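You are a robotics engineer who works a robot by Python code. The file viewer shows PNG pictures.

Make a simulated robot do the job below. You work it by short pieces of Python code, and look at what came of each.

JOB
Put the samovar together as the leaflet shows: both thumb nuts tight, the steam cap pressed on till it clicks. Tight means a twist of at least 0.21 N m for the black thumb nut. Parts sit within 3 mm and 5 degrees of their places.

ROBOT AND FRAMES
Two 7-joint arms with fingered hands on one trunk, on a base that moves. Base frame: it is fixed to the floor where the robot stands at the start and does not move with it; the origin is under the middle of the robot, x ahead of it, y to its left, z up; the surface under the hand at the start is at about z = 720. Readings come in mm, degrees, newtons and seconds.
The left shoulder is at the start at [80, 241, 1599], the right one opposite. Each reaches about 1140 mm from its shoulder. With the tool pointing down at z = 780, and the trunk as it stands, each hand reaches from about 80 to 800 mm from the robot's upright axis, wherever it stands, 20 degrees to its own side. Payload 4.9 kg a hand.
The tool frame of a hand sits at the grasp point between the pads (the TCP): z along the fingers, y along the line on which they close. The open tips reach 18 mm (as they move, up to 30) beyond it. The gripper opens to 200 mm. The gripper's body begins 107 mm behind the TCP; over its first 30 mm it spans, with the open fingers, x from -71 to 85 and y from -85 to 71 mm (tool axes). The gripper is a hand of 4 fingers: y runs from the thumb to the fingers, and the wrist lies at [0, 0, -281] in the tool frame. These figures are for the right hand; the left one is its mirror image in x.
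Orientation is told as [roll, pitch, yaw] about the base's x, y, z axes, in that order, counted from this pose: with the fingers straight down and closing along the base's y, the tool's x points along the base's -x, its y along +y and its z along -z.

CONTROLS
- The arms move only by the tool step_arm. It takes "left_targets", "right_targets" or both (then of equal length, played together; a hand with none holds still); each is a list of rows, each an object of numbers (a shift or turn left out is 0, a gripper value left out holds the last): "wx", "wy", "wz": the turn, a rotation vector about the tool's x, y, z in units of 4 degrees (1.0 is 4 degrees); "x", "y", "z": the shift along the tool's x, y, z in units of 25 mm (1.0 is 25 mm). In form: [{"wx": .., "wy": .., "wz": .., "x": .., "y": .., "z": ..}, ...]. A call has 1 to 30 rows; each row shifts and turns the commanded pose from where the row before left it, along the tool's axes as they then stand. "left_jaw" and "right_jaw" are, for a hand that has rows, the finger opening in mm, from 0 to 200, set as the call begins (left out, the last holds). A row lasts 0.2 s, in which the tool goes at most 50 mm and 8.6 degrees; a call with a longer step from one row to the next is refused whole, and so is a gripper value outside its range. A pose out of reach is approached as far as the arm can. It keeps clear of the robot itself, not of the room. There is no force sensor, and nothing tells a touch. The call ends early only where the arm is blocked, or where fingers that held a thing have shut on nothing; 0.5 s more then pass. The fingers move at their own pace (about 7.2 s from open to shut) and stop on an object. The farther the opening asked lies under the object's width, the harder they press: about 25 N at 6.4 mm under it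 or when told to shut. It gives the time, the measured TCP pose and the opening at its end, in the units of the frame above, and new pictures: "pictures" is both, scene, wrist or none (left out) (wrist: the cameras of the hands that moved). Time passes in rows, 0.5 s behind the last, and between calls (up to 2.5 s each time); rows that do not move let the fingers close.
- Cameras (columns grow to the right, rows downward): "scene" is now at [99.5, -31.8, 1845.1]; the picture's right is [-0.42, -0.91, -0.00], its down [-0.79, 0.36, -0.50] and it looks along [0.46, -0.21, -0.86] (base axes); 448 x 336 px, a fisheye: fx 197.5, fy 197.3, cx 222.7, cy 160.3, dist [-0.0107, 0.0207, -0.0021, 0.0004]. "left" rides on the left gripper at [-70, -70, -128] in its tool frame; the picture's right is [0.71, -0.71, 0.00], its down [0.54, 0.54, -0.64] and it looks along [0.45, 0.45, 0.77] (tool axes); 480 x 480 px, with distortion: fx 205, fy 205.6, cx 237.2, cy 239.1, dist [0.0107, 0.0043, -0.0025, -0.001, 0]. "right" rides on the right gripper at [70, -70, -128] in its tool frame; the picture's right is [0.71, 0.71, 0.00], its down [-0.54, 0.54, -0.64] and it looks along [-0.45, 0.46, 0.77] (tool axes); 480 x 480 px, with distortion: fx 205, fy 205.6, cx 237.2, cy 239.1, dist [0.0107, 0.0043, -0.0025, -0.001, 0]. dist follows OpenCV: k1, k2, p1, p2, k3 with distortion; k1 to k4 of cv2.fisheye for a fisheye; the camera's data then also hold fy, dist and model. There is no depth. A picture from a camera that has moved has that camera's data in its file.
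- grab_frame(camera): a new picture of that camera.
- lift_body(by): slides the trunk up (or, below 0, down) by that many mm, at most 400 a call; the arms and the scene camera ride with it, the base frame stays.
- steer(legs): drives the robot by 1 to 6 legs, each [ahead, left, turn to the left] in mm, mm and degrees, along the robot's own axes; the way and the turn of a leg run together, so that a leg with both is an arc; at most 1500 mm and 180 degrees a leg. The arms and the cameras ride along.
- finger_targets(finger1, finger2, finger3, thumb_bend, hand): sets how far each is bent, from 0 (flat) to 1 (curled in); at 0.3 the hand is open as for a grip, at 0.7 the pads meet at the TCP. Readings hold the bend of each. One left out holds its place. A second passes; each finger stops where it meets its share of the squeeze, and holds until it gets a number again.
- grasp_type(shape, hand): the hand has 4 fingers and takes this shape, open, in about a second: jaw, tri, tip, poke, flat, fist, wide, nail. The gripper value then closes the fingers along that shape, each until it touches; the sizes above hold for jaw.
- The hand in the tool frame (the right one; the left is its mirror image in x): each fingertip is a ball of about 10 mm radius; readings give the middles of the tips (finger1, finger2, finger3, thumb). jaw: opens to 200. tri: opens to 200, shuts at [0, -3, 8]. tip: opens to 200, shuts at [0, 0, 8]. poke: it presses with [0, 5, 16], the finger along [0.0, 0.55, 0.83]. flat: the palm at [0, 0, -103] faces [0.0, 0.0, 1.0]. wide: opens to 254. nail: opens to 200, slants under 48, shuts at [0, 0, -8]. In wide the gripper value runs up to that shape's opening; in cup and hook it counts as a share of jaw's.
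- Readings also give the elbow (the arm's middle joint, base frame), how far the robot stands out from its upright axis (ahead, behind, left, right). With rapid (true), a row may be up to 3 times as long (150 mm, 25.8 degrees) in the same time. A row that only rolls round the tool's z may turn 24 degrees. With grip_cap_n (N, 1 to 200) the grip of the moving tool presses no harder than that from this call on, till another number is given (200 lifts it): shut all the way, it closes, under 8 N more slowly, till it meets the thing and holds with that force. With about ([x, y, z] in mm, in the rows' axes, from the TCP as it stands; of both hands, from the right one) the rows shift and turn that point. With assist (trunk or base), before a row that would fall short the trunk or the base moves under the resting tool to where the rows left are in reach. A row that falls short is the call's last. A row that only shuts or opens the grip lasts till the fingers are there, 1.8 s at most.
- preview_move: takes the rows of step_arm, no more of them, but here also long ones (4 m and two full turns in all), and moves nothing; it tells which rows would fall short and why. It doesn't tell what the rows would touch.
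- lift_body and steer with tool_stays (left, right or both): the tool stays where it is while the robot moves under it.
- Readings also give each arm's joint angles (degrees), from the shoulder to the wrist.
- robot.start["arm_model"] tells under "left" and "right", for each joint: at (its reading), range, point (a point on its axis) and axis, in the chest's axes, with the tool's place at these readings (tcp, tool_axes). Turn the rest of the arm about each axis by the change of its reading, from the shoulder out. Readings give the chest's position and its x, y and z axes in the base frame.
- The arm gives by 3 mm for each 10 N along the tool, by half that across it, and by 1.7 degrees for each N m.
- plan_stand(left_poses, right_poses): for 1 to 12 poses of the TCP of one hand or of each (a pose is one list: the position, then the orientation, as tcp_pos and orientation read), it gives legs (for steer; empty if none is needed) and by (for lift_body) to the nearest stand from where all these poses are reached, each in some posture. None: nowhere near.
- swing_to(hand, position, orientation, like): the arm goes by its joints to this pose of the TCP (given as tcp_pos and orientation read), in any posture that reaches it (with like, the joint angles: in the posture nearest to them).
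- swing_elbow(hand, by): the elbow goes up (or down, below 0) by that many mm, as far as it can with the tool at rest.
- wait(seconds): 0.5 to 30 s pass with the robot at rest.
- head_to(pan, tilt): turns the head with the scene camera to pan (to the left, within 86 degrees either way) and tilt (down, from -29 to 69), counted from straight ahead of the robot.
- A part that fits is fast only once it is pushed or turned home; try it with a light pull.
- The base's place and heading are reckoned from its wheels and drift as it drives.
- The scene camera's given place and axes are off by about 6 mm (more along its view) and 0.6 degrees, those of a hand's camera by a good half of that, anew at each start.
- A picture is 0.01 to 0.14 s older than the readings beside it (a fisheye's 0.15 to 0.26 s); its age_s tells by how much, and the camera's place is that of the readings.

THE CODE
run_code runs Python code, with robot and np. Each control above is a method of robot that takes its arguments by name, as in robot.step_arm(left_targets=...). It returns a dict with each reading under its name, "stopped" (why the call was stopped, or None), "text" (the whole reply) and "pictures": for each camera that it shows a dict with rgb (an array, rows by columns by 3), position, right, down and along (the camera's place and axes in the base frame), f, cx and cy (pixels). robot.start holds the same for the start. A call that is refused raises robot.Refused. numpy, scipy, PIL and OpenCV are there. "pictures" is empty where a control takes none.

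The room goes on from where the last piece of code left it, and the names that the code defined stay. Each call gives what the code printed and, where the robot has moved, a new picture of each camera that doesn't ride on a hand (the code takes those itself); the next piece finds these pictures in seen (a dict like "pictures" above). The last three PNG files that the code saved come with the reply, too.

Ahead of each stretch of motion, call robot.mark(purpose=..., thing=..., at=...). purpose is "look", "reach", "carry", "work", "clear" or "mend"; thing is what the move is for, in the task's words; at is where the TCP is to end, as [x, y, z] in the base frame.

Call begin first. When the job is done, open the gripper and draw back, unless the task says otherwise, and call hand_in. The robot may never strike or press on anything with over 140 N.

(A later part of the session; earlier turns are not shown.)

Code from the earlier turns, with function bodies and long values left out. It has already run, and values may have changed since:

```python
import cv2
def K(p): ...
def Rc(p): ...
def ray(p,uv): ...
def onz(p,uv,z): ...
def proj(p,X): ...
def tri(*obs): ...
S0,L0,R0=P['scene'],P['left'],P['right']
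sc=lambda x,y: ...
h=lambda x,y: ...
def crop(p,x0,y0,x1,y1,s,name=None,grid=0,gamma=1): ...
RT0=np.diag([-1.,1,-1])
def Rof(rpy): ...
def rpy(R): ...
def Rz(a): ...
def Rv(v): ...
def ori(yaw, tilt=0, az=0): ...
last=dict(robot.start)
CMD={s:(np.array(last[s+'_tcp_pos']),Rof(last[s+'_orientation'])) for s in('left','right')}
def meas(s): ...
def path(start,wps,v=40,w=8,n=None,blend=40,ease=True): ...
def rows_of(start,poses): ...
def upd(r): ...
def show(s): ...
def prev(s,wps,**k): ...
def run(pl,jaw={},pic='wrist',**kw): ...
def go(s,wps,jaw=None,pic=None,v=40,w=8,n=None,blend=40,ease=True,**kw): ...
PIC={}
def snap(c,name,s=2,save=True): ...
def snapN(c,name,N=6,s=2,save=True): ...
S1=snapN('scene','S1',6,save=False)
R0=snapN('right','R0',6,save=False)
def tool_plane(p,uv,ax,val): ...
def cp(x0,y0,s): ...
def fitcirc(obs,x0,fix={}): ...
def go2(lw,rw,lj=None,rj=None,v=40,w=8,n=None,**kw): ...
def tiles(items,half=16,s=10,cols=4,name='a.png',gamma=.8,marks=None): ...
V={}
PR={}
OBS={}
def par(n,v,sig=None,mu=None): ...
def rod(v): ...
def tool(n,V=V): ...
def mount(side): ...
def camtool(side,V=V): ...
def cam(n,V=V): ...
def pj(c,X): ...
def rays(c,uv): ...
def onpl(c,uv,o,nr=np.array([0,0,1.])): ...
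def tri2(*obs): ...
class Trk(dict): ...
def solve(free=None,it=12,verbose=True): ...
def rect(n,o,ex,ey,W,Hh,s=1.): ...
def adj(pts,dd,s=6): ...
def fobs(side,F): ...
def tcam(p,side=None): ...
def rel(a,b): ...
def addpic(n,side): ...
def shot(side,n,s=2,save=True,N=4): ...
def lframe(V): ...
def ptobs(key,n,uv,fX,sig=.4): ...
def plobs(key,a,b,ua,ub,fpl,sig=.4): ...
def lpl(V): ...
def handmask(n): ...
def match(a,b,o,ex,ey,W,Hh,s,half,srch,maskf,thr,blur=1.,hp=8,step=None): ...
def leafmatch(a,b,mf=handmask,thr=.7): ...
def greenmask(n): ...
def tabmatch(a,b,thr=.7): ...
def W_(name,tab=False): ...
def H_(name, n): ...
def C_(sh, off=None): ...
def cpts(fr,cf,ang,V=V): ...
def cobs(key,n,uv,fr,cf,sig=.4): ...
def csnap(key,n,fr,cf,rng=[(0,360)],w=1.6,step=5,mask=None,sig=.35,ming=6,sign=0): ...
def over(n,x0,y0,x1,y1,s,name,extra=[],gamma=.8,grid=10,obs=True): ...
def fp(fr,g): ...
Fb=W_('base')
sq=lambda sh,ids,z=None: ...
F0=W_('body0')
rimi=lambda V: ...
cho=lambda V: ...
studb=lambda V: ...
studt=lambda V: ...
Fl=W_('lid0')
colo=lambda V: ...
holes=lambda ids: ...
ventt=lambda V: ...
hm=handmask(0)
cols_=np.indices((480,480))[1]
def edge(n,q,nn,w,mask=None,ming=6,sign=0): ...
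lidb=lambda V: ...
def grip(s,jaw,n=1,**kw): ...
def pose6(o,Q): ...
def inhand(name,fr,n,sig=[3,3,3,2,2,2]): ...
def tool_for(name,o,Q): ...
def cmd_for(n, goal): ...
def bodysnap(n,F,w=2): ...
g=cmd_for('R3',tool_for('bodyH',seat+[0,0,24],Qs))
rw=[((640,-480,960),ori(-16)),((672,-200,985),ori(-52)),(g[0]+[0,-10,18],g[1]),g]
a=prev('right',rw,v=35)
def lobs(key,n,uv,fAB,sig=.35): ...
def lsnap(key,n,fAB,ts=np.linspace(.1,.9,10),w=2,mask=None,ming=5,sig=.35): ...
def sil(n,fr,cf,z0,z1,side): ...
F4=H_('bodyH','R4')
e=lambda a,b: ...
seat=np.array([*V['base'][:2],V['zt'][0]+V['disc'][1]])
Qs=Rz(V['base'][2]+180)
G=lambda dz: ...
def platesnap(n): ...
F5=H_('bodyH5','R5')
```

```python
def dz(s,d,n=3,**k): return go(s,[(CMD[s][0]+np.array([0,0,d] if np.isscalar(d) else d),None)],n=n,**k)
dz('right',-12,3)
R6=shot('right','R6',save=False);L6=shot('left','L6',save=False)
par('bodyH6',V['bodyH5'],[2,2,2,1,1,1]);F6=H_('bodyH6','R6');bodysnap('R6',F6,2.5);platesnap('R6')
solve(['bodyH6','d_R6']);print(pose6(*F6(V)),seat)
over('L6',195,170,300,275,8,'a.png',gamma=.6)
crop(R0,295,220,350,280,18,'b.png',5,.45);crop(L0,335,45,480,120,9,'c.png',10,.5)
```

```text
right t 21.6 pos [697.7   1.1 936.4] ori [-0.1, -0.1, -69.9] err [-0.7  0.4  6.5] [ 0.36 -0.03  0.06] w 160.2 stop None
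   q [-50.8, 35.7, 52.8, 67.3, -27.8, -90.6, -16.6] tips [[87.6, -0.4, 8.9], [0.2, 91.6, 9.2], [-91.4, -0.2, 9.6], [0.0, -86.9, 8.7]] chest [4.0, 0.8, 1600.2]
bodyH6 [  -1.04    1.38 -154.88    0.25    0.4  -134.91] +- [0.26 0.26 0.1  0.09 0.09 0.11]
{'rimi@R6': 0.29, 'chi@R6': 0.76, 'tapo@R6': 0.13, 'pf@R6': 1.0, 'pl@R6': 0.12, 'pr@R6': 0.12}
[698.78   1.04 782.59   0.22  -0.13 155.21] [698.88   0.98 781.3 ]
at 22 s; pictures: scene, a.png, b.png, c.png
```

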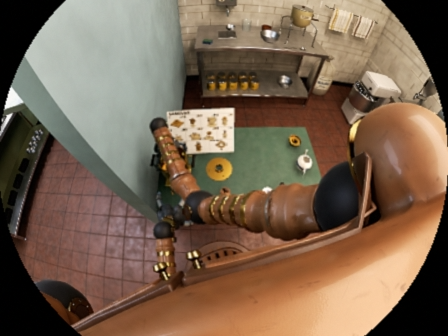

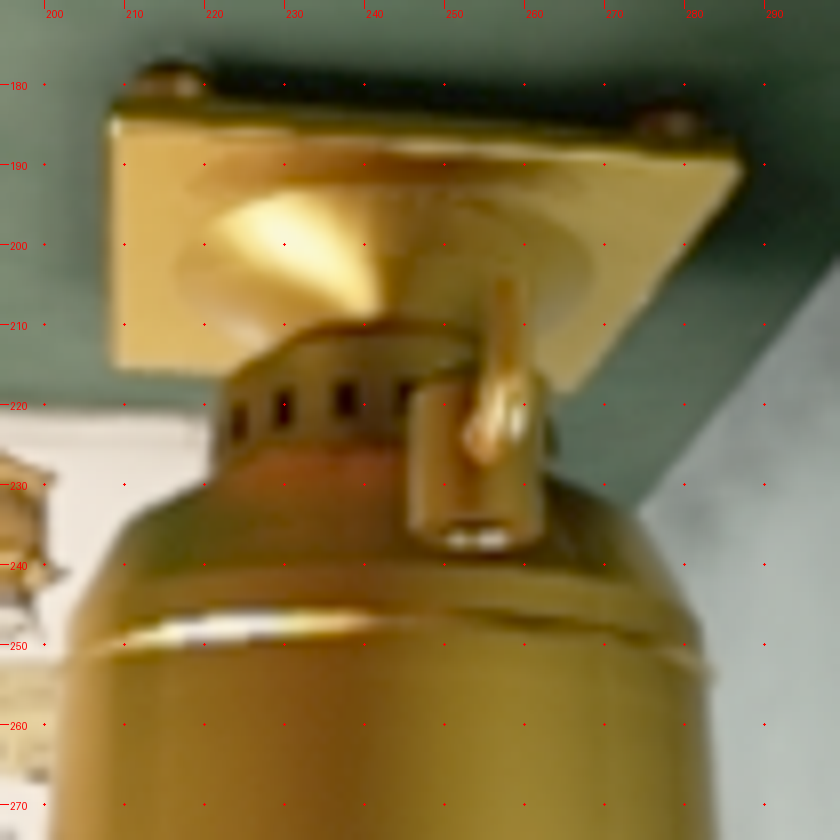

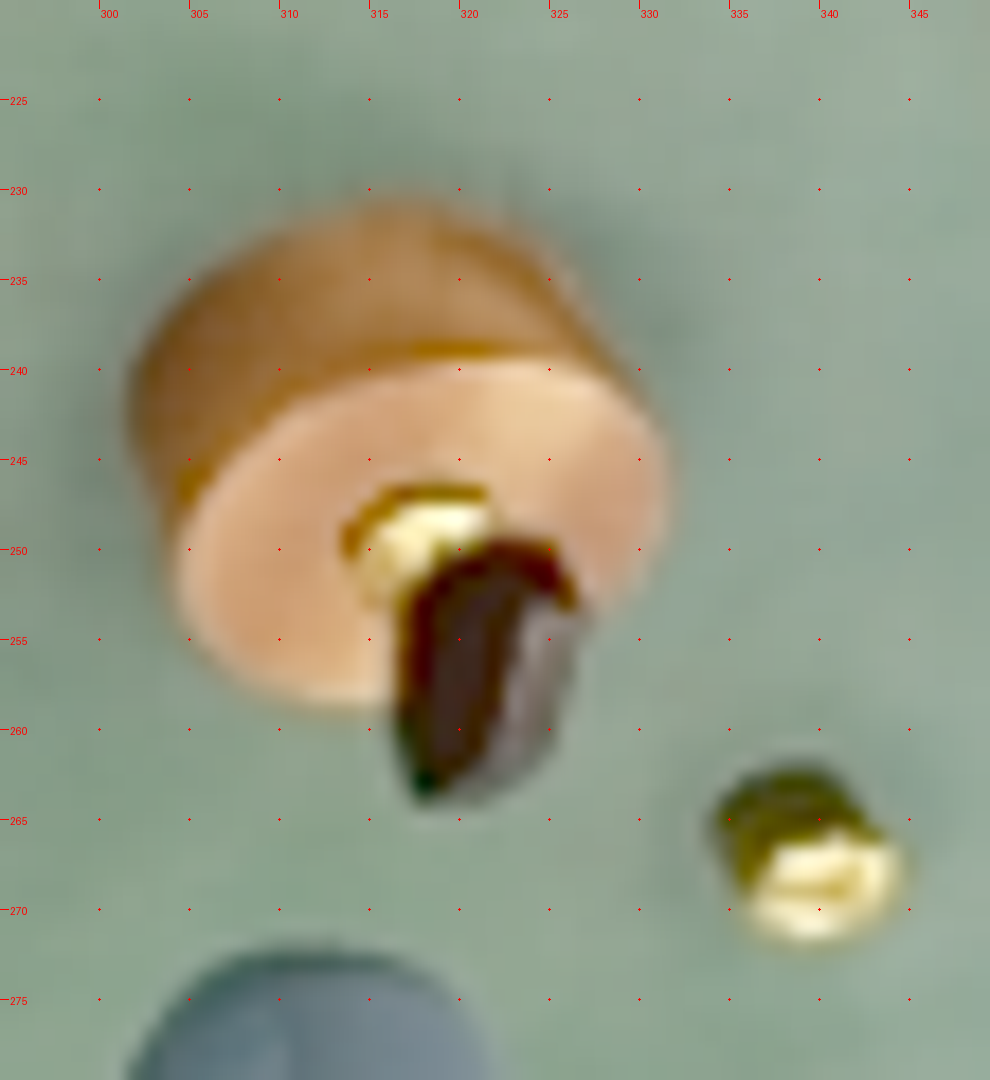

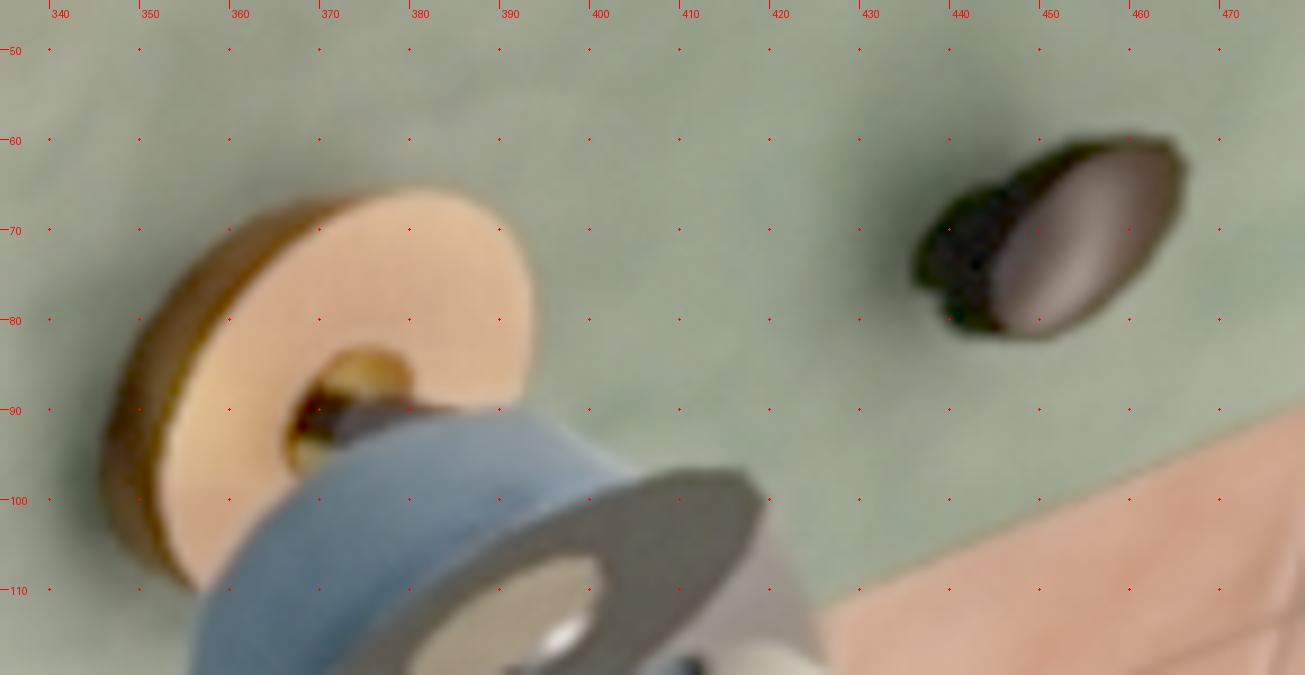

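```python
par('hold',[476,-224,36],[50,50,.01]);par('holt',[29,28]);Fh=W_('hold')
kb=cp(295,220,18);kc=cp(335,45,9)
cobs('holt','R0',[kb(*q) for q in [(500,360),(300,410),(178,570),(250,680),(350,707),(672,490),(630,400)]],Fh,'holt')
cobs('holt','L0',[kc(*q) for q in [(420,190),(260,275),(160,470),(190,580),(535,310),(500,220)]],Fh,'holt')
solve(['hold','holt'])
for n in('R0','L0'): csnap('holt',n,Fh,'holt',[(-130,130)],mask=hm)
solve(['hold','holt'])
for z in (770,780,790): print(z,onpl(cam('R0'),[kb(560,605),kb(465,795),kb(420,795)],z).round(1).tolist(),onz(S1,[sc(505,690),sc(545,712)],z).round(1).tolist())
kc0=np.array([*V['hold'][:2],778]);Rk=ori(-234,32,-54);pre=kc0-Rk[:,2]*75
prev('left',[((440,-80,890),ori(-200,33,-40)),(pre,Rk)])
prev('right',[(CMD['right'][0]+[0,0,105],None),((680,-120,1040),ori(-20)),((648,-268,960),ori(48.6))])
```

```text
hold [ 474.54 -224.1    36.  ] +- [0.34 0.27 0.01]
holt [30.72 32.66] +- [0.22 0.52]
{'holt@R0': 0.34, 'holt@L0': 0.25}
hold [ 474.52 -224.17   36.  ] +- [0.25 0.2  0.01]
holt [30.21 32.91] +- [0.18 0.42]
{'holt@R0': 0.33, 'holt@L0': 0.21}
770 [[462.7, -221.1, 770.0], [488.5, -199.3, 770.0], [492.6, -203.4, 770.0]] [[500.8, -208.6, 770.0], [468.9, -230.7, 770.0]]
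780 [[460.1, -232.3, 780.0], [485.2, -211.1, 780.0], [489.1, -215.1, 780.0]] [[497.0, -207.0, 780.0], [465.4, -228.8, 780.0]]
790 [[457.5, -243.4, 790.0], [481.8, -222.9, 790.0], [485.6, -226.8, 790.0]] [[493.3, -205.4, 790.0], [462.0, -227.0, 790.0]]
11 every row is in reach
left fingertips at the last pose, as now bent (base frame): [[400.0, -122.0, 777.0], [365.0, -262.0, 836.0], [509.0, -272.0, 895.0], [543.0, -132.0, 836.0]]
19 every row is in reach
right fingertips at the last pose, as now bent (base frame): [[591.0, -334.0, 954.0], [580.0, -208.0, 954.0], [708.0, -200.0, 954.0], [713.0, -326.0, 954.0]]
at 22 s; pictures: scene
```

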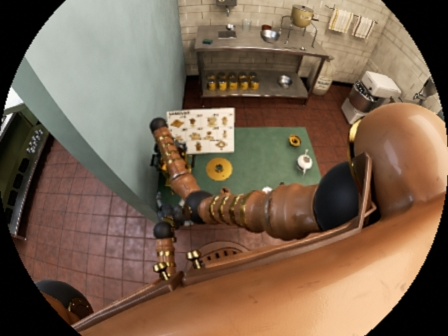

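```python
robot.mark(purpose='clear',thing='samovar body',at=[698,1,1037])
grip('right',200,1,grip_cap_n=200)
ps=path(CMD['right'],[(CMD['right'][0]+[0,0,107],None)],n=4)
run({'right':ps,'left':path(CMD['left'],[((440,45,890),ori(-165,35,-22))],n=4)},{'left':72},None)
R7=shot('right','R7')
```

```text
right t 23.2 pos [698.6  -1.  934.4] ori [0.0, -0.2, -69.8] err [ 0.2 -1.7  4.5] [ 0.3  -0.16  0.16] w 198.4 stop None
   q [-50.6, 35.6, 52.7, 66.9, -27.9, -90.1, -16.6] tips [[108.3, -0.4, 7.8], [-0.2, 109.7, 8.0], [-110.0, 0.5, 7.4], [0.2, -110.2, 8.1]] chest [3.7, 0.6, 1600.1]
right t 25.2 pos [ 697.5   -1.  1038.2] ori [0.0, -0.2, -69.8] err [-0.9 -1.7  1.3] [ 0.3  -0.16  0.16] w 198.4 stop None
   q [-53.0, 38.0, 51.8, 79.1, -30.0, -102.7, -19.7] tips [[110.4, -0.1, 8.1], [-0.2, 109.7, 8.0], [-110.0, 0.5, 7.4], [0.2, -110.2, 8.1]] chest [3.7, 0.7, 1600.5]
left t 25.2 pos [440.1  44.4 889.7] ori [23.4, 27.2, -159.6] err [ 0.1 -0.6 -0.3] [-0.48 -0.11 -0.46] w 80.7 stop None
   q [-3.2, -28.5, -16.4, 113.7, -4.5, -51.1, -58.2] tips [[-47.0, -0.3, 7.9], [0.4, 47.0, 7.7], [47.2, -0.2, 7.8], [0.3, -55.6, 9.3]] chest [3.7, 0.7, 1600.5]
at 25 s; pictures: scene, R7.png
```

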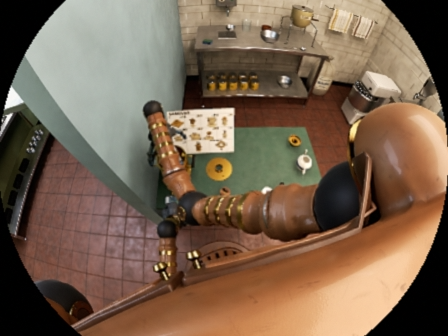

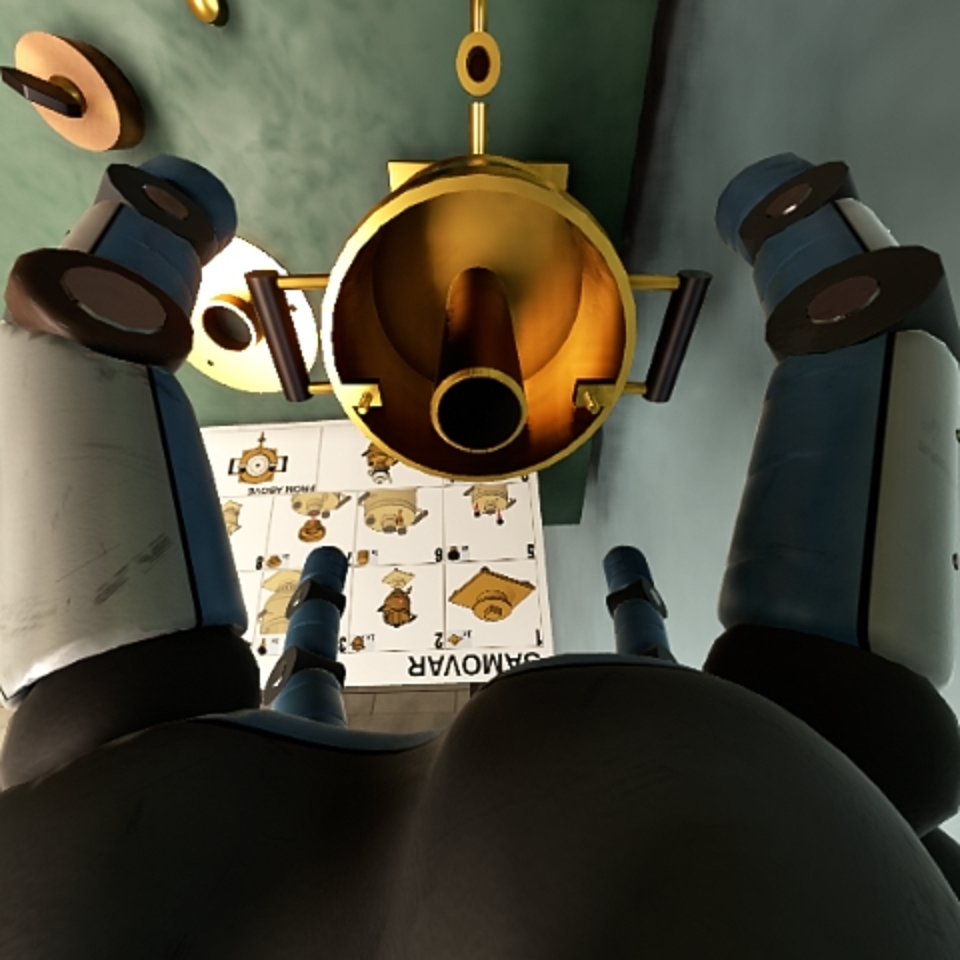

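```python
robot.mark(purpose='reach',thing='tap key (left hand), lid (right hand)',at=[472,-221,785])
go2([((440,-80,885),ori(-200,33,-40)),(pre,Rk)],[((680,-120,1040),ori(-20)),((648,-268,960),ori(48.6))],None,80)
L7=shot('left','L7');R8=shot('right','R8')
crop(R7,0,0,120,85,9,'a.png',10,.5)
```

```text
left t 29.6 pos [ 450.9 -193.   842.5] ori [0.3, 32.2, 126.2] err [-0.3 -1.   0.9] [-0.31  0.09  0.04] w 72.8 stop None
   q [-23.5, -4.3, -22.6, 90.0, 3.7, -54.1, -99.7] tips [[-45.7, -0.2, 8.1], [-0.4, 46.0, 8.7], [45.8, 0.3, 8.2], [-0.1, -45.9, 8.0]] chest [4.3, -1.9, 1599.4]
right t 29.6 pos [ 647.3 -269.5  962.4] ori [0.2, 0.0, 48.6] err [-0.7 -1.5  2.4] [ 0.13  0.15 -0.  ] w 80.2 stop None
   q [-23.6, 17.3, 33.8, 90.1, -9.7, -104.4, -149.9] tips [[50.0, -0.4, 7.7], [0.8, 49.4, 7.5], [-49.3, -0.6, 8.3], [0.3, -49.4, 8.3]] chest [4.3, -1.9, 1599.4]
at 30 s; pictures: scene, L7.png, R8.png, a.png
```

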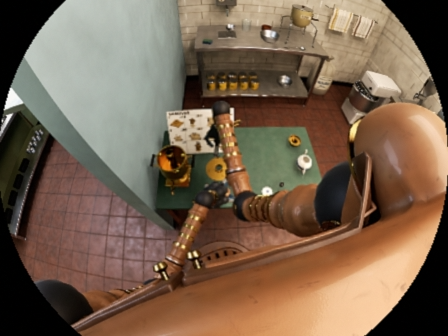

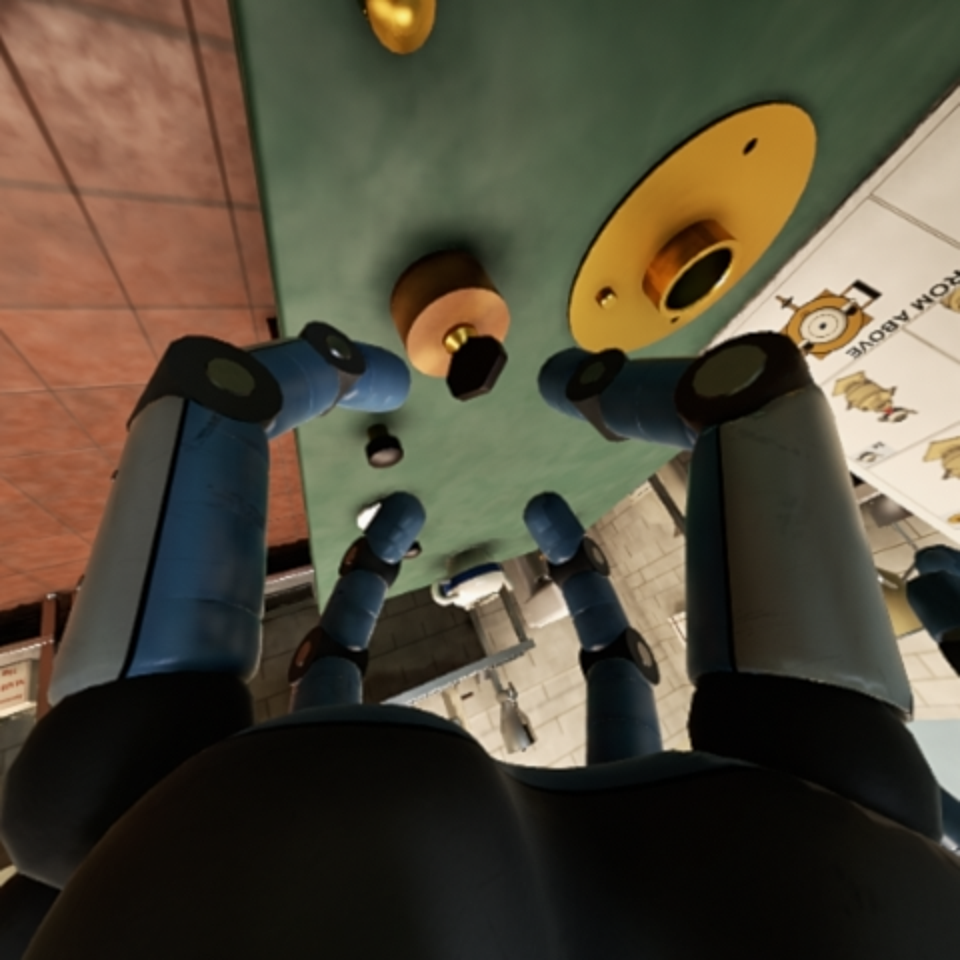

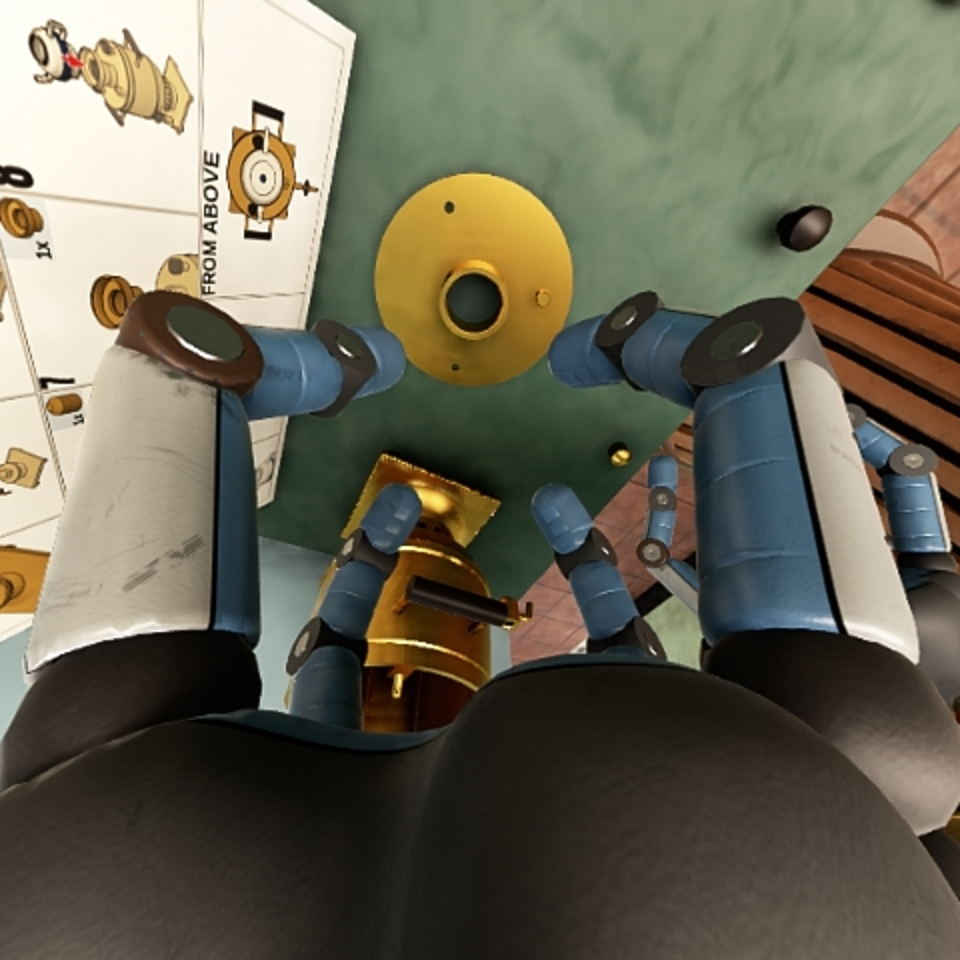

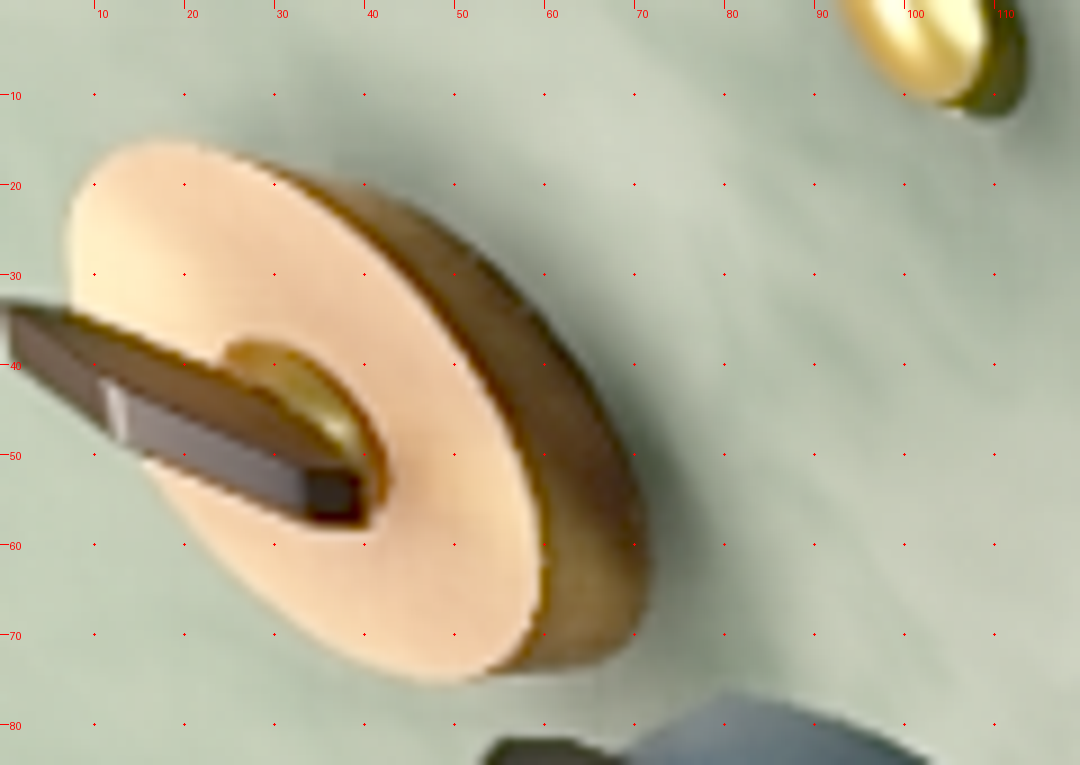

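```python
def fingermask(n,grow=4):
    # True where the picture is free of the hand
    p=PIC[n];c=camtool(p['side']);m=np.ones((480,480),np.uint8);m[326:,236:]=0;m[345:]=0
    for t in p['tips']:
        t=np.array(t);r=np.hypot(*t[:2]);u=np.array([*t[:2]/r,0]);Z=np.array([0,0,1.])
        j2=np.interp(r,[10,50,110],[16,57,110])*u+Z*(t[2]-23);j1=np.interp(r,[10,50,110],[52,80,96])*u+Z*np.interp(r,[10,50,110],[-47,-51,-57]);j0=57*u-140*Z
        for a,b,ra,rb in((t,j2,10,11),(j2,j1,13,14),(j1,j1+(j0-j1)*.6,15,15)):
            for s in np.linspace(0,1,12):
                X=a+s*(b-a);q=(X-c[0])@c[1];uv=pj(c,X)[0]
                cv2.circle(m,(int(uv[0]),int(uv[1])),int(205*(ra+s*(rb-ra))*np.linalg.norm(q)/q[2]**2+grow),0,-1)
    return m
par('body1',pose6(*F6(V)),[2,2,2,.2,.2,1]);PR['body1'][0][3:5]=0;F1=W_('body1')
OBS['seat']=lambda V:np.array([(V['body1'][2]-V['zt'][0]-V['disc'][1])/.3])
print(leafmatch('L2','R7'),leafmatch('L1','R8',fingermask),leafmatch('L1','L7',fingermask),tabmatch('R7','R4'),tabmatch('R8','R1'),tabmatch('R8','R0'),tabmatch('L7','R7',.65))
solve(verbose=False,it=5)
n='R7';csnap('rimi',n,F1,rimi,sign=1,step=3.7,w=2);csnap('chi',n,F1,'chi',step=11,sign=1,w=2);csnap('tapo',n,F1,'tapo',step=15,sign=-1,w=2)
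for n in('R7','R8','L7'): csnap('lido',n,Fl,'lido',mask=fingermask(n),w=2,sign=-1)
csnap('coli','R8',Fl,'coli',[(-80,80)],sign=1);csnap('coli','L7',Fl,'coli',[(-80,80)],sign=1)
for n in('R7','L7'): csnap('holt',n,Fh,'holt',[(-130,130)],w=2,sign=-1)
solve(verbose=['he_left','he_right','zt','base','body1','lid0','hold','holt','tapo','d_L7','d_R7','d_R8'],it=6)
over('L7',190,120,265,205,13,'a.png',gamma=.45,grid=5)
crop(R8,100,45,170,125,12,None).rotate(-90,expand=True).save('b.png')
crop(R8,5,5,105,75,12,None).rotate(-90,expand=True).save('c.png')
```

```text
61 9 3 5 0 0 0
he_left [ 0.23 -4.65 -0.13 -0.26 -0.02 -0.13] +- [0.24 0.53 0.59 0.06 0.06 0.05]
he_right [-0.62  1.18  1.   -0.16  0.08  0.17] +- [0.25 0.55 0.61 0.06 0.05 0.05]
zt [718.34] +- [0.66]
base [699.34   1.02 -25.14] +- [0.31 0.27 0.09]
tapo [ 11.98  64.88 121.93] +- [0.05 0.85 0.35]
lid0 [ 645.99 -257.29  183.63] +- [0.29 0.28 0.32]
hold [ 475.2  -223.41   36.  ] +- [0.33 0.37 0.01]
holt [29.96 31.46] +- [0.09 0.45]
d_R7 [ 0.64  0.25  0.52 -0.02 -0.07  0.04] +- [0.43 0.38 0.36 0.06 0.06 0.06]
d_L7 [-1.38 -1.8   0.22 -0.05  0.03 -0.09] +- [0.36 0.42 0.39 0.07 0.07 0.06]
d_R8 [-0.56  0.71 -0.    0.05  0.04 -0.03] +- [0.4  0.38 0.41 0.07 0.07 0.07]
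body1 [698.49   0.56 781.06   0.03   0.01 155.1 ] +- [0.5  0.52 0.69 0.13 0.11 0.17]
{'leafL2R7': 0.14, 'leafL1R8': 0.13, 'leafL1L7': 0.11, 'tabR7R4': 0.12, 'rimi@R7': 0.33, 'chi@R7': 0.33, 'tapo@R7': 0.35, 'lido@R7': 0.25, 'lido@R8': 0.16, 'lido@L7': 0.16, 'coli@R8': 0.25, 'coli@L7': 0.26, 'holt@R7': 0.11, 'holt@L7': 0.15}
at 30 s; pictures: a.png, b.png, c.png
```

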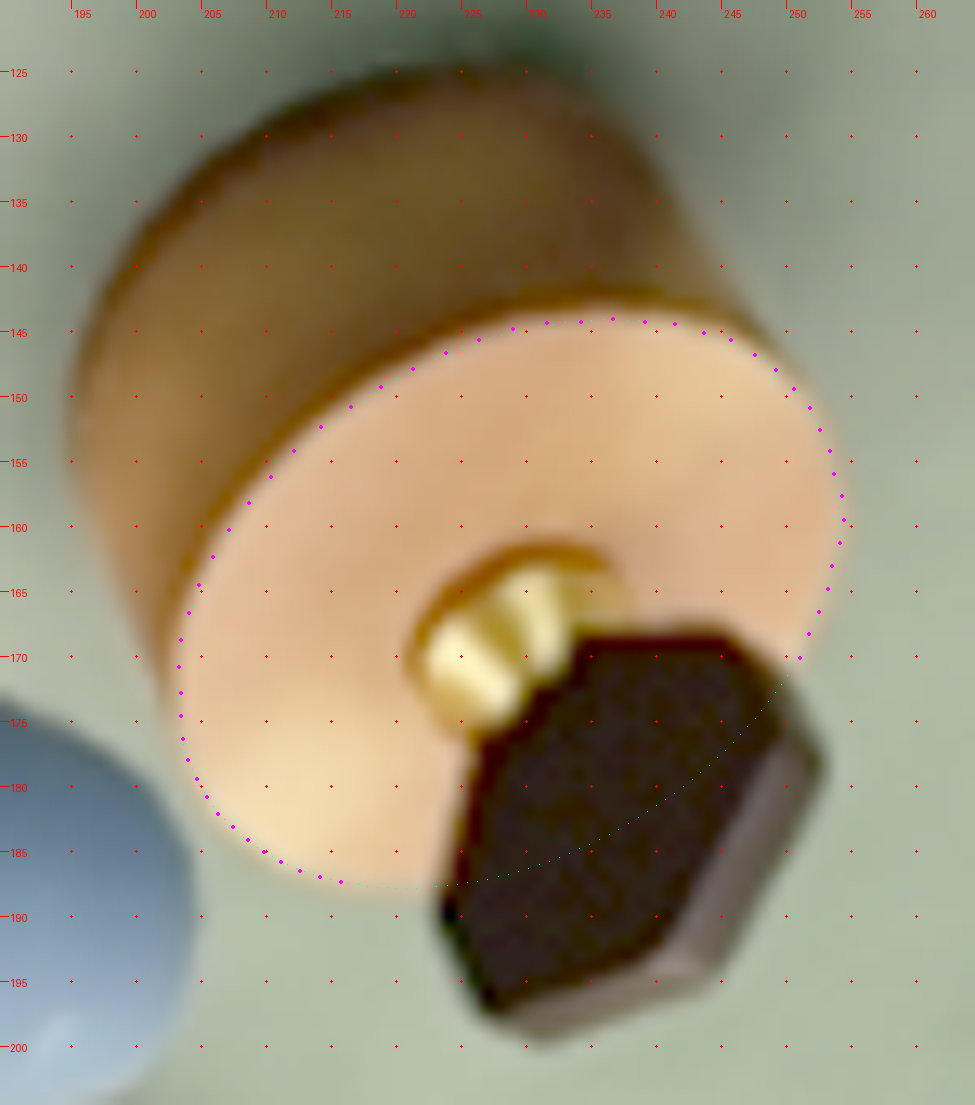

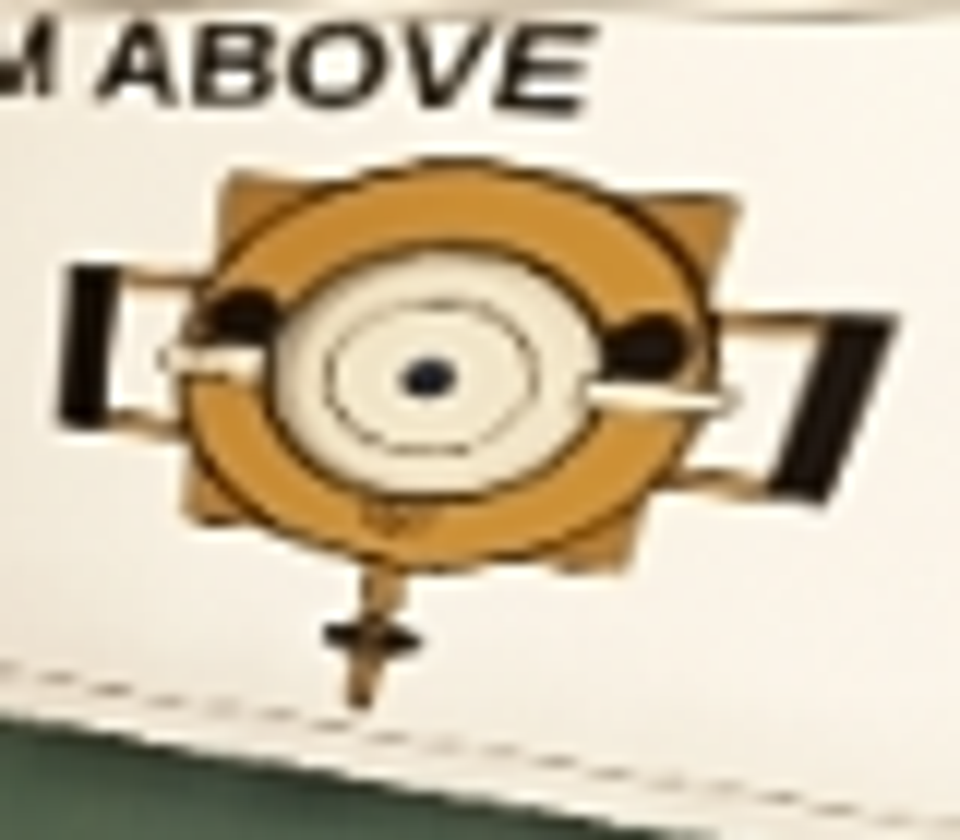

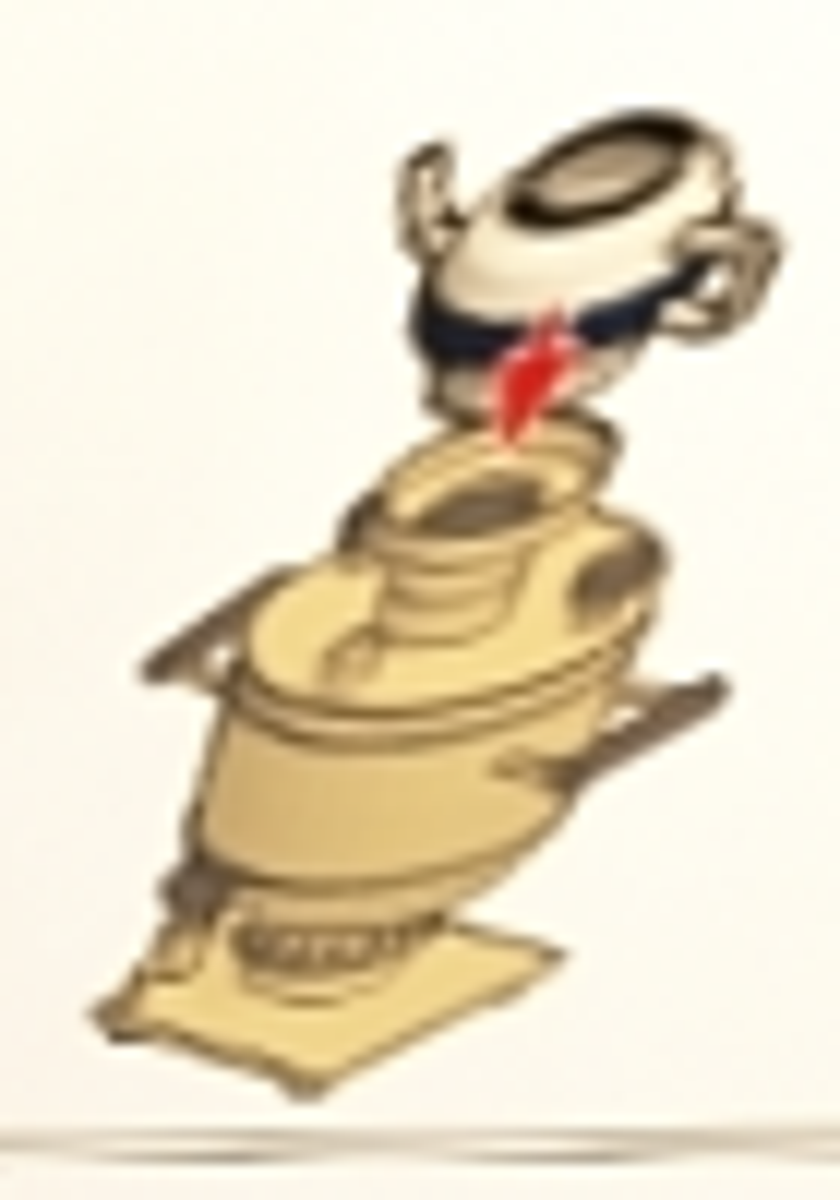

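```python
par('key0',[475.2,-223.4,V['zt'][0]+V['holt'][1],0,0,36],[1,1,.05,1.5,1.5,20]);par('ks',[18,20,18,29,40,3,5,8])
Fk=W_('key0')
def kp(ids):
    def g(V):
        w1,z1,w2,z2,z3,t,w0,z0=V['ks'];T={0:(w0,z0),1:(w1,z1),2:(w2,z2),3:(0,z3)}
        return [[sx*T[l][0],sy*t,T[l][1]] for l,sx,sy in ids]
    return g
k7=cp(190,120,13);kr=cp(0,0,9)
ptobs('key','L7',[k7(*q) for q in [(665,955),(490,1015),(440,915),(785,725),(733,633),(578,632),(715,985),(545,1048),(828,765)]],fp(Fk,kp([(3,1,1),(2,-1,1),(1,-1,1),(2,1,1),(1,1,1),(0,1,1),(3,1,-1),(2,-1,-1),(2,1,-1)])),.6)
ptobs('key','R7',[kr(*q) for q in [(305,470),(305,522),(360,468),(365,525),(110,385),(122,440),(8,305),(12,360)]],fp(Fk,kp([(2,1,1),(2,1,-1),(1,1,1),(1,1,-1),(3,1,1),(3,1,-1),(2,-1,1),(2,-1,-1)])),.7)
solve(['key0','ks'])
def keywire(F):
    ring=[(0,1),(1,1),(2,1),(3,1),(2,-1),(1,-1),(0,-1),(0,1)];out=[]
    for sy in(1,-1):
        X=fp(F,kp([(l,s,sy) for l,s in ring]))(V);out+= [np.linspace(a,b,10) for a,b in zip(X,X[1:])]
    return np.vstack(out)
over('L7',205,150,265,205,13,'a.png',[keywire(Fk)],gamma=.45,grid=5);over('R0',300,235,335,270,18,'b.png',[keywire(Fk)],gamma=.45,grid=5)
over('R6',215,0,260,50,16,'c.png',gamma=.6,grid=5)
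c=camtool('left')
for uv in [(340,347),(228,378)]: print(onpl(c,[h(*uv)],np.array([0,-10.3,0]),np.array([0,1.,0])))
```

```text
key0 [ 475.56 -222.99  749.8    -0.76   -0.1    37.62] +- [0.48 0.62 0.05 1.04 0.87 1.1 ]
ks [16.98 19.52 16.94 30.88 38.88  3.29  5.97  8.28] +- [0.4  0.65 0.32 0.47 0.57 0.22 0.78 0.98]
{'key@L7': 0.34, 'key@R7': 0.3}
[[-66.04 -10.3   -8.37]]
[[-80.43 -10.3  -48.67]]
at 30 s; pictures: a.png, b.png, c.png
```

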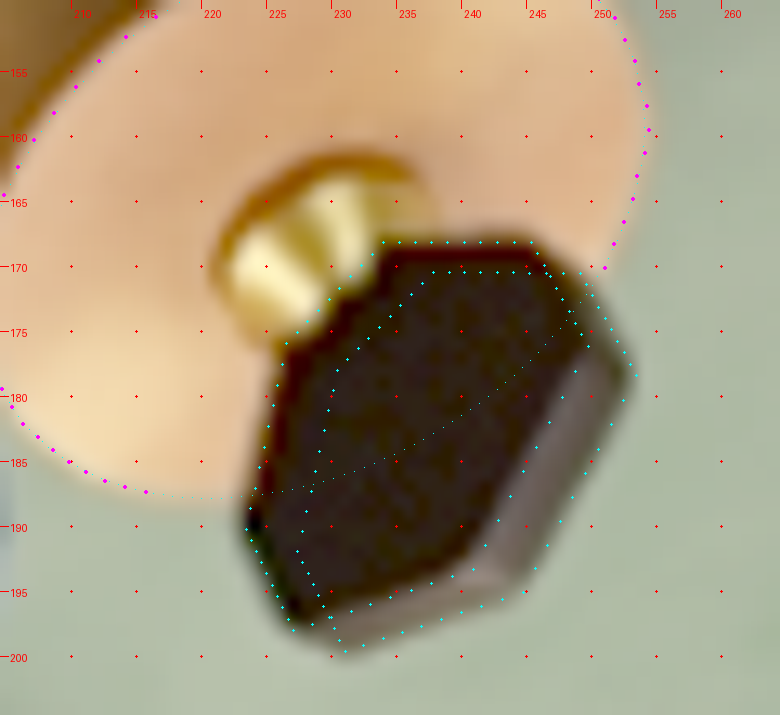

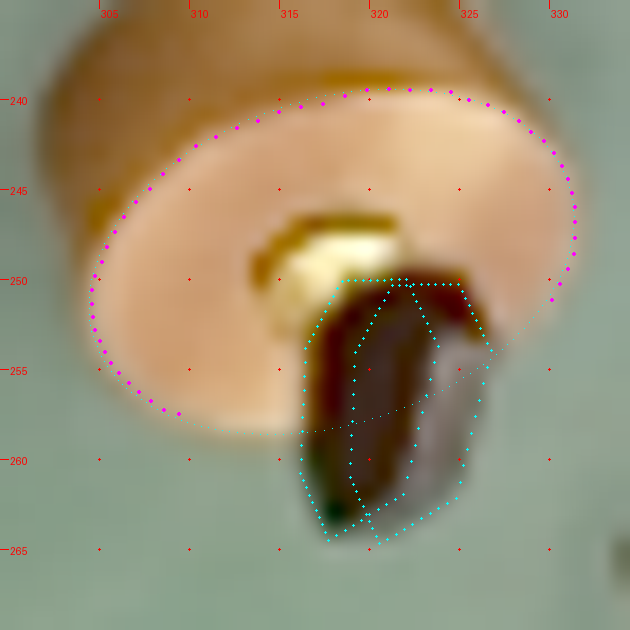

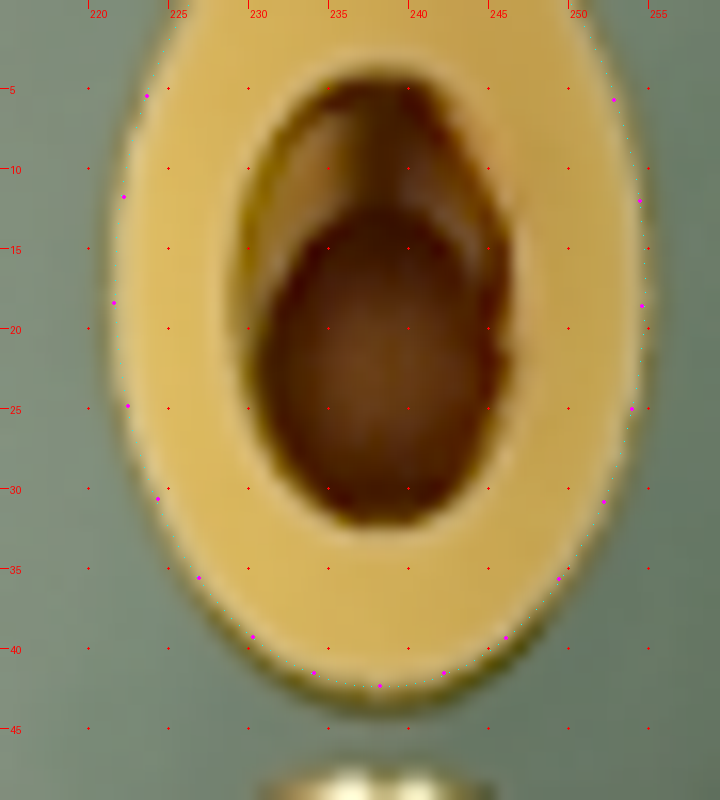

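```python
c=camtool('left')
for nm,uvs,o,nr in [('f1',[(340,347),(228,378)],[0,-10.3,0],[0,1.,0]),('th',[(593,372),(728,372)],[-10.3,0,0],[1.,0,0]),('f2',[(350,558),(303,655)],[-10.3,0,0],[1.,0,0]),('f3',[(595,557),(645,655)],[0,-10.3,0],[0,1.,0])]:
    print(nm,onpl(c,[h(*uvs[0])],np.array(o)*9.7/10.3,np.array(nr)),onpl(c,[h(*uvs[1])],np.array(o)*10.9/10.3,np.array(nr)))
t,R=tool('L7')
for a,b_ in [((593,372),(662,498)),((728,372),(652,551)),((645,655),(910,459))]:
    X,e_=tri2(('L7',h(*a)),('R8',h(*b_)));print(R.T@(X-t),e_)
c=camtool('right')
for nm,uvs,o,nr in [('th',[(347,345),(205,333)],[10.3,0,0],[1.,0,0]),('f1',[(622,315),(733,337)],[0,-10.3,0],[0,1.,0]),('th body',[(240,262),(100,293)],[10.3,0,0],[1.,0,0]),('f1 body',[(735,238),(842,298)],[0,-10.3,0],[0,1.,0])]:
    print(nm,onpl(c,[h(*uvs[0])],np.array(o)*9.7/10.3,np.array(nr)),onpl(c,[h(*uvs[1])],np.array(o)*10.9/10.3,np.array(nr)))
print(last['left_bend'],last['right_bend'])
```

```text
f1 [[-65.98  -9.7   -7.25]] [[-80.36 -10.9  -49.41]]
th [[ -9.7  -58.92 -12.62]] [[-10.9  -82.27 -48.82]]
f2 [[-9.7  67.86 -9.56]] [[-10.9   80.86 -49.23]]
f3 [[ 64.89  -9.7  -10.31]] [[ 81.67 -10.9  -48.61]]
[ -9.68 -58.18 -12.74] [0.8, 0.8]
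[-11.15 -81.93 -49.04] [0.4, 0.4]
[129.    17.14 -41.9 ] [18.7, 18.7]
th [[  9.7  -61.97 -12.88]] [[ 10.9  -84.71 -49.05]]
f1 [[70.05 -9.7  -5.61]] [[ 82.58 -10.9  -47.77]]
th body [[  9.7  -92.43 -14.61]] [[ 10.9  -97.62 -56.49]]
f1 body [[ 99.03  -9.7  -13.39]] [[ 96.21 -10.9  -56.53]]
[0.56, 0.56, 0.56, 0.55] [0.54, 0.54, 0.54, 0.54]
at 30 s; pictures: none, as the robot has not moved
```

```python
def ft(s,**k):
    r=upd(robot.finger_targets(hand=s,**k));show(s);print('   bend',last[s+'_bend']);return r
bnd=lambda r:.3+(110-r)/250
robot.mark(purpose='reach',thing='tap key',at=[472,-219,783])
ft('left',finger1=bnd(20.5),finger3=bnd(22),finger2=bnd(35),thumb_bend=bnd(35))
ky=V['key0'][5];Rk=ori(ky+90,40,ky-90);pk=fp(Fk,lambda V:[0,0,26.3])(V)[0];print(pk)
g=cmd_for('L7',(pk-8*Rk[:,2]+[0,0,36],Rk))
go('left',[g],n=3,grip_cap_n=15)
L8=shot('left','L8',save=False);over('L8',150,110,330,300,6,'a.png',[keywire(Fk)],gamma=.5)
```

```text
left t 30.9 pos [ 450.9 -193.   842.6] ori [0.3, 32.2, 126.2] err [-0.3 -1.   1. ] [-0.31  0.09  0.04] w 27.5 stop None
   q [-23.5, -4.2, -22.6, 90.0, 3.7, -54.1, -99.7] tips [[-24.2, -0.1, 8.5], [0.0, 35.5, 8.1], [23.8, 0.2, 9.6], [-0.4, -35.3, 7.9]] chest [4.3, -1.7, 1599.4]
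   bend [0.64, 0.6, 0.64, 0.6]
[ 475.51 -222.65  776.1 ]
left t 31.9 pos [ 474.7 -217.1  816.9] ori [-0.2, 39.8, 127.5] err [ 0.5 -1.1  0.2] [-0.1   0.13 -0.1 ] w 26.4 stop None
   q [-23.9, -2.4, -23.2, 81.6, 3.7, -39.6, -97.6] tips [[-23.1, 0.3, 7.8], [0.0, 35.5, 8.1], [22.9, 0.2, 7.3], [-0.4, -35.3, 7.9]] chest [4.5, -1.9, 1599.4]
at 32 s; pictures: scene, a.png
```

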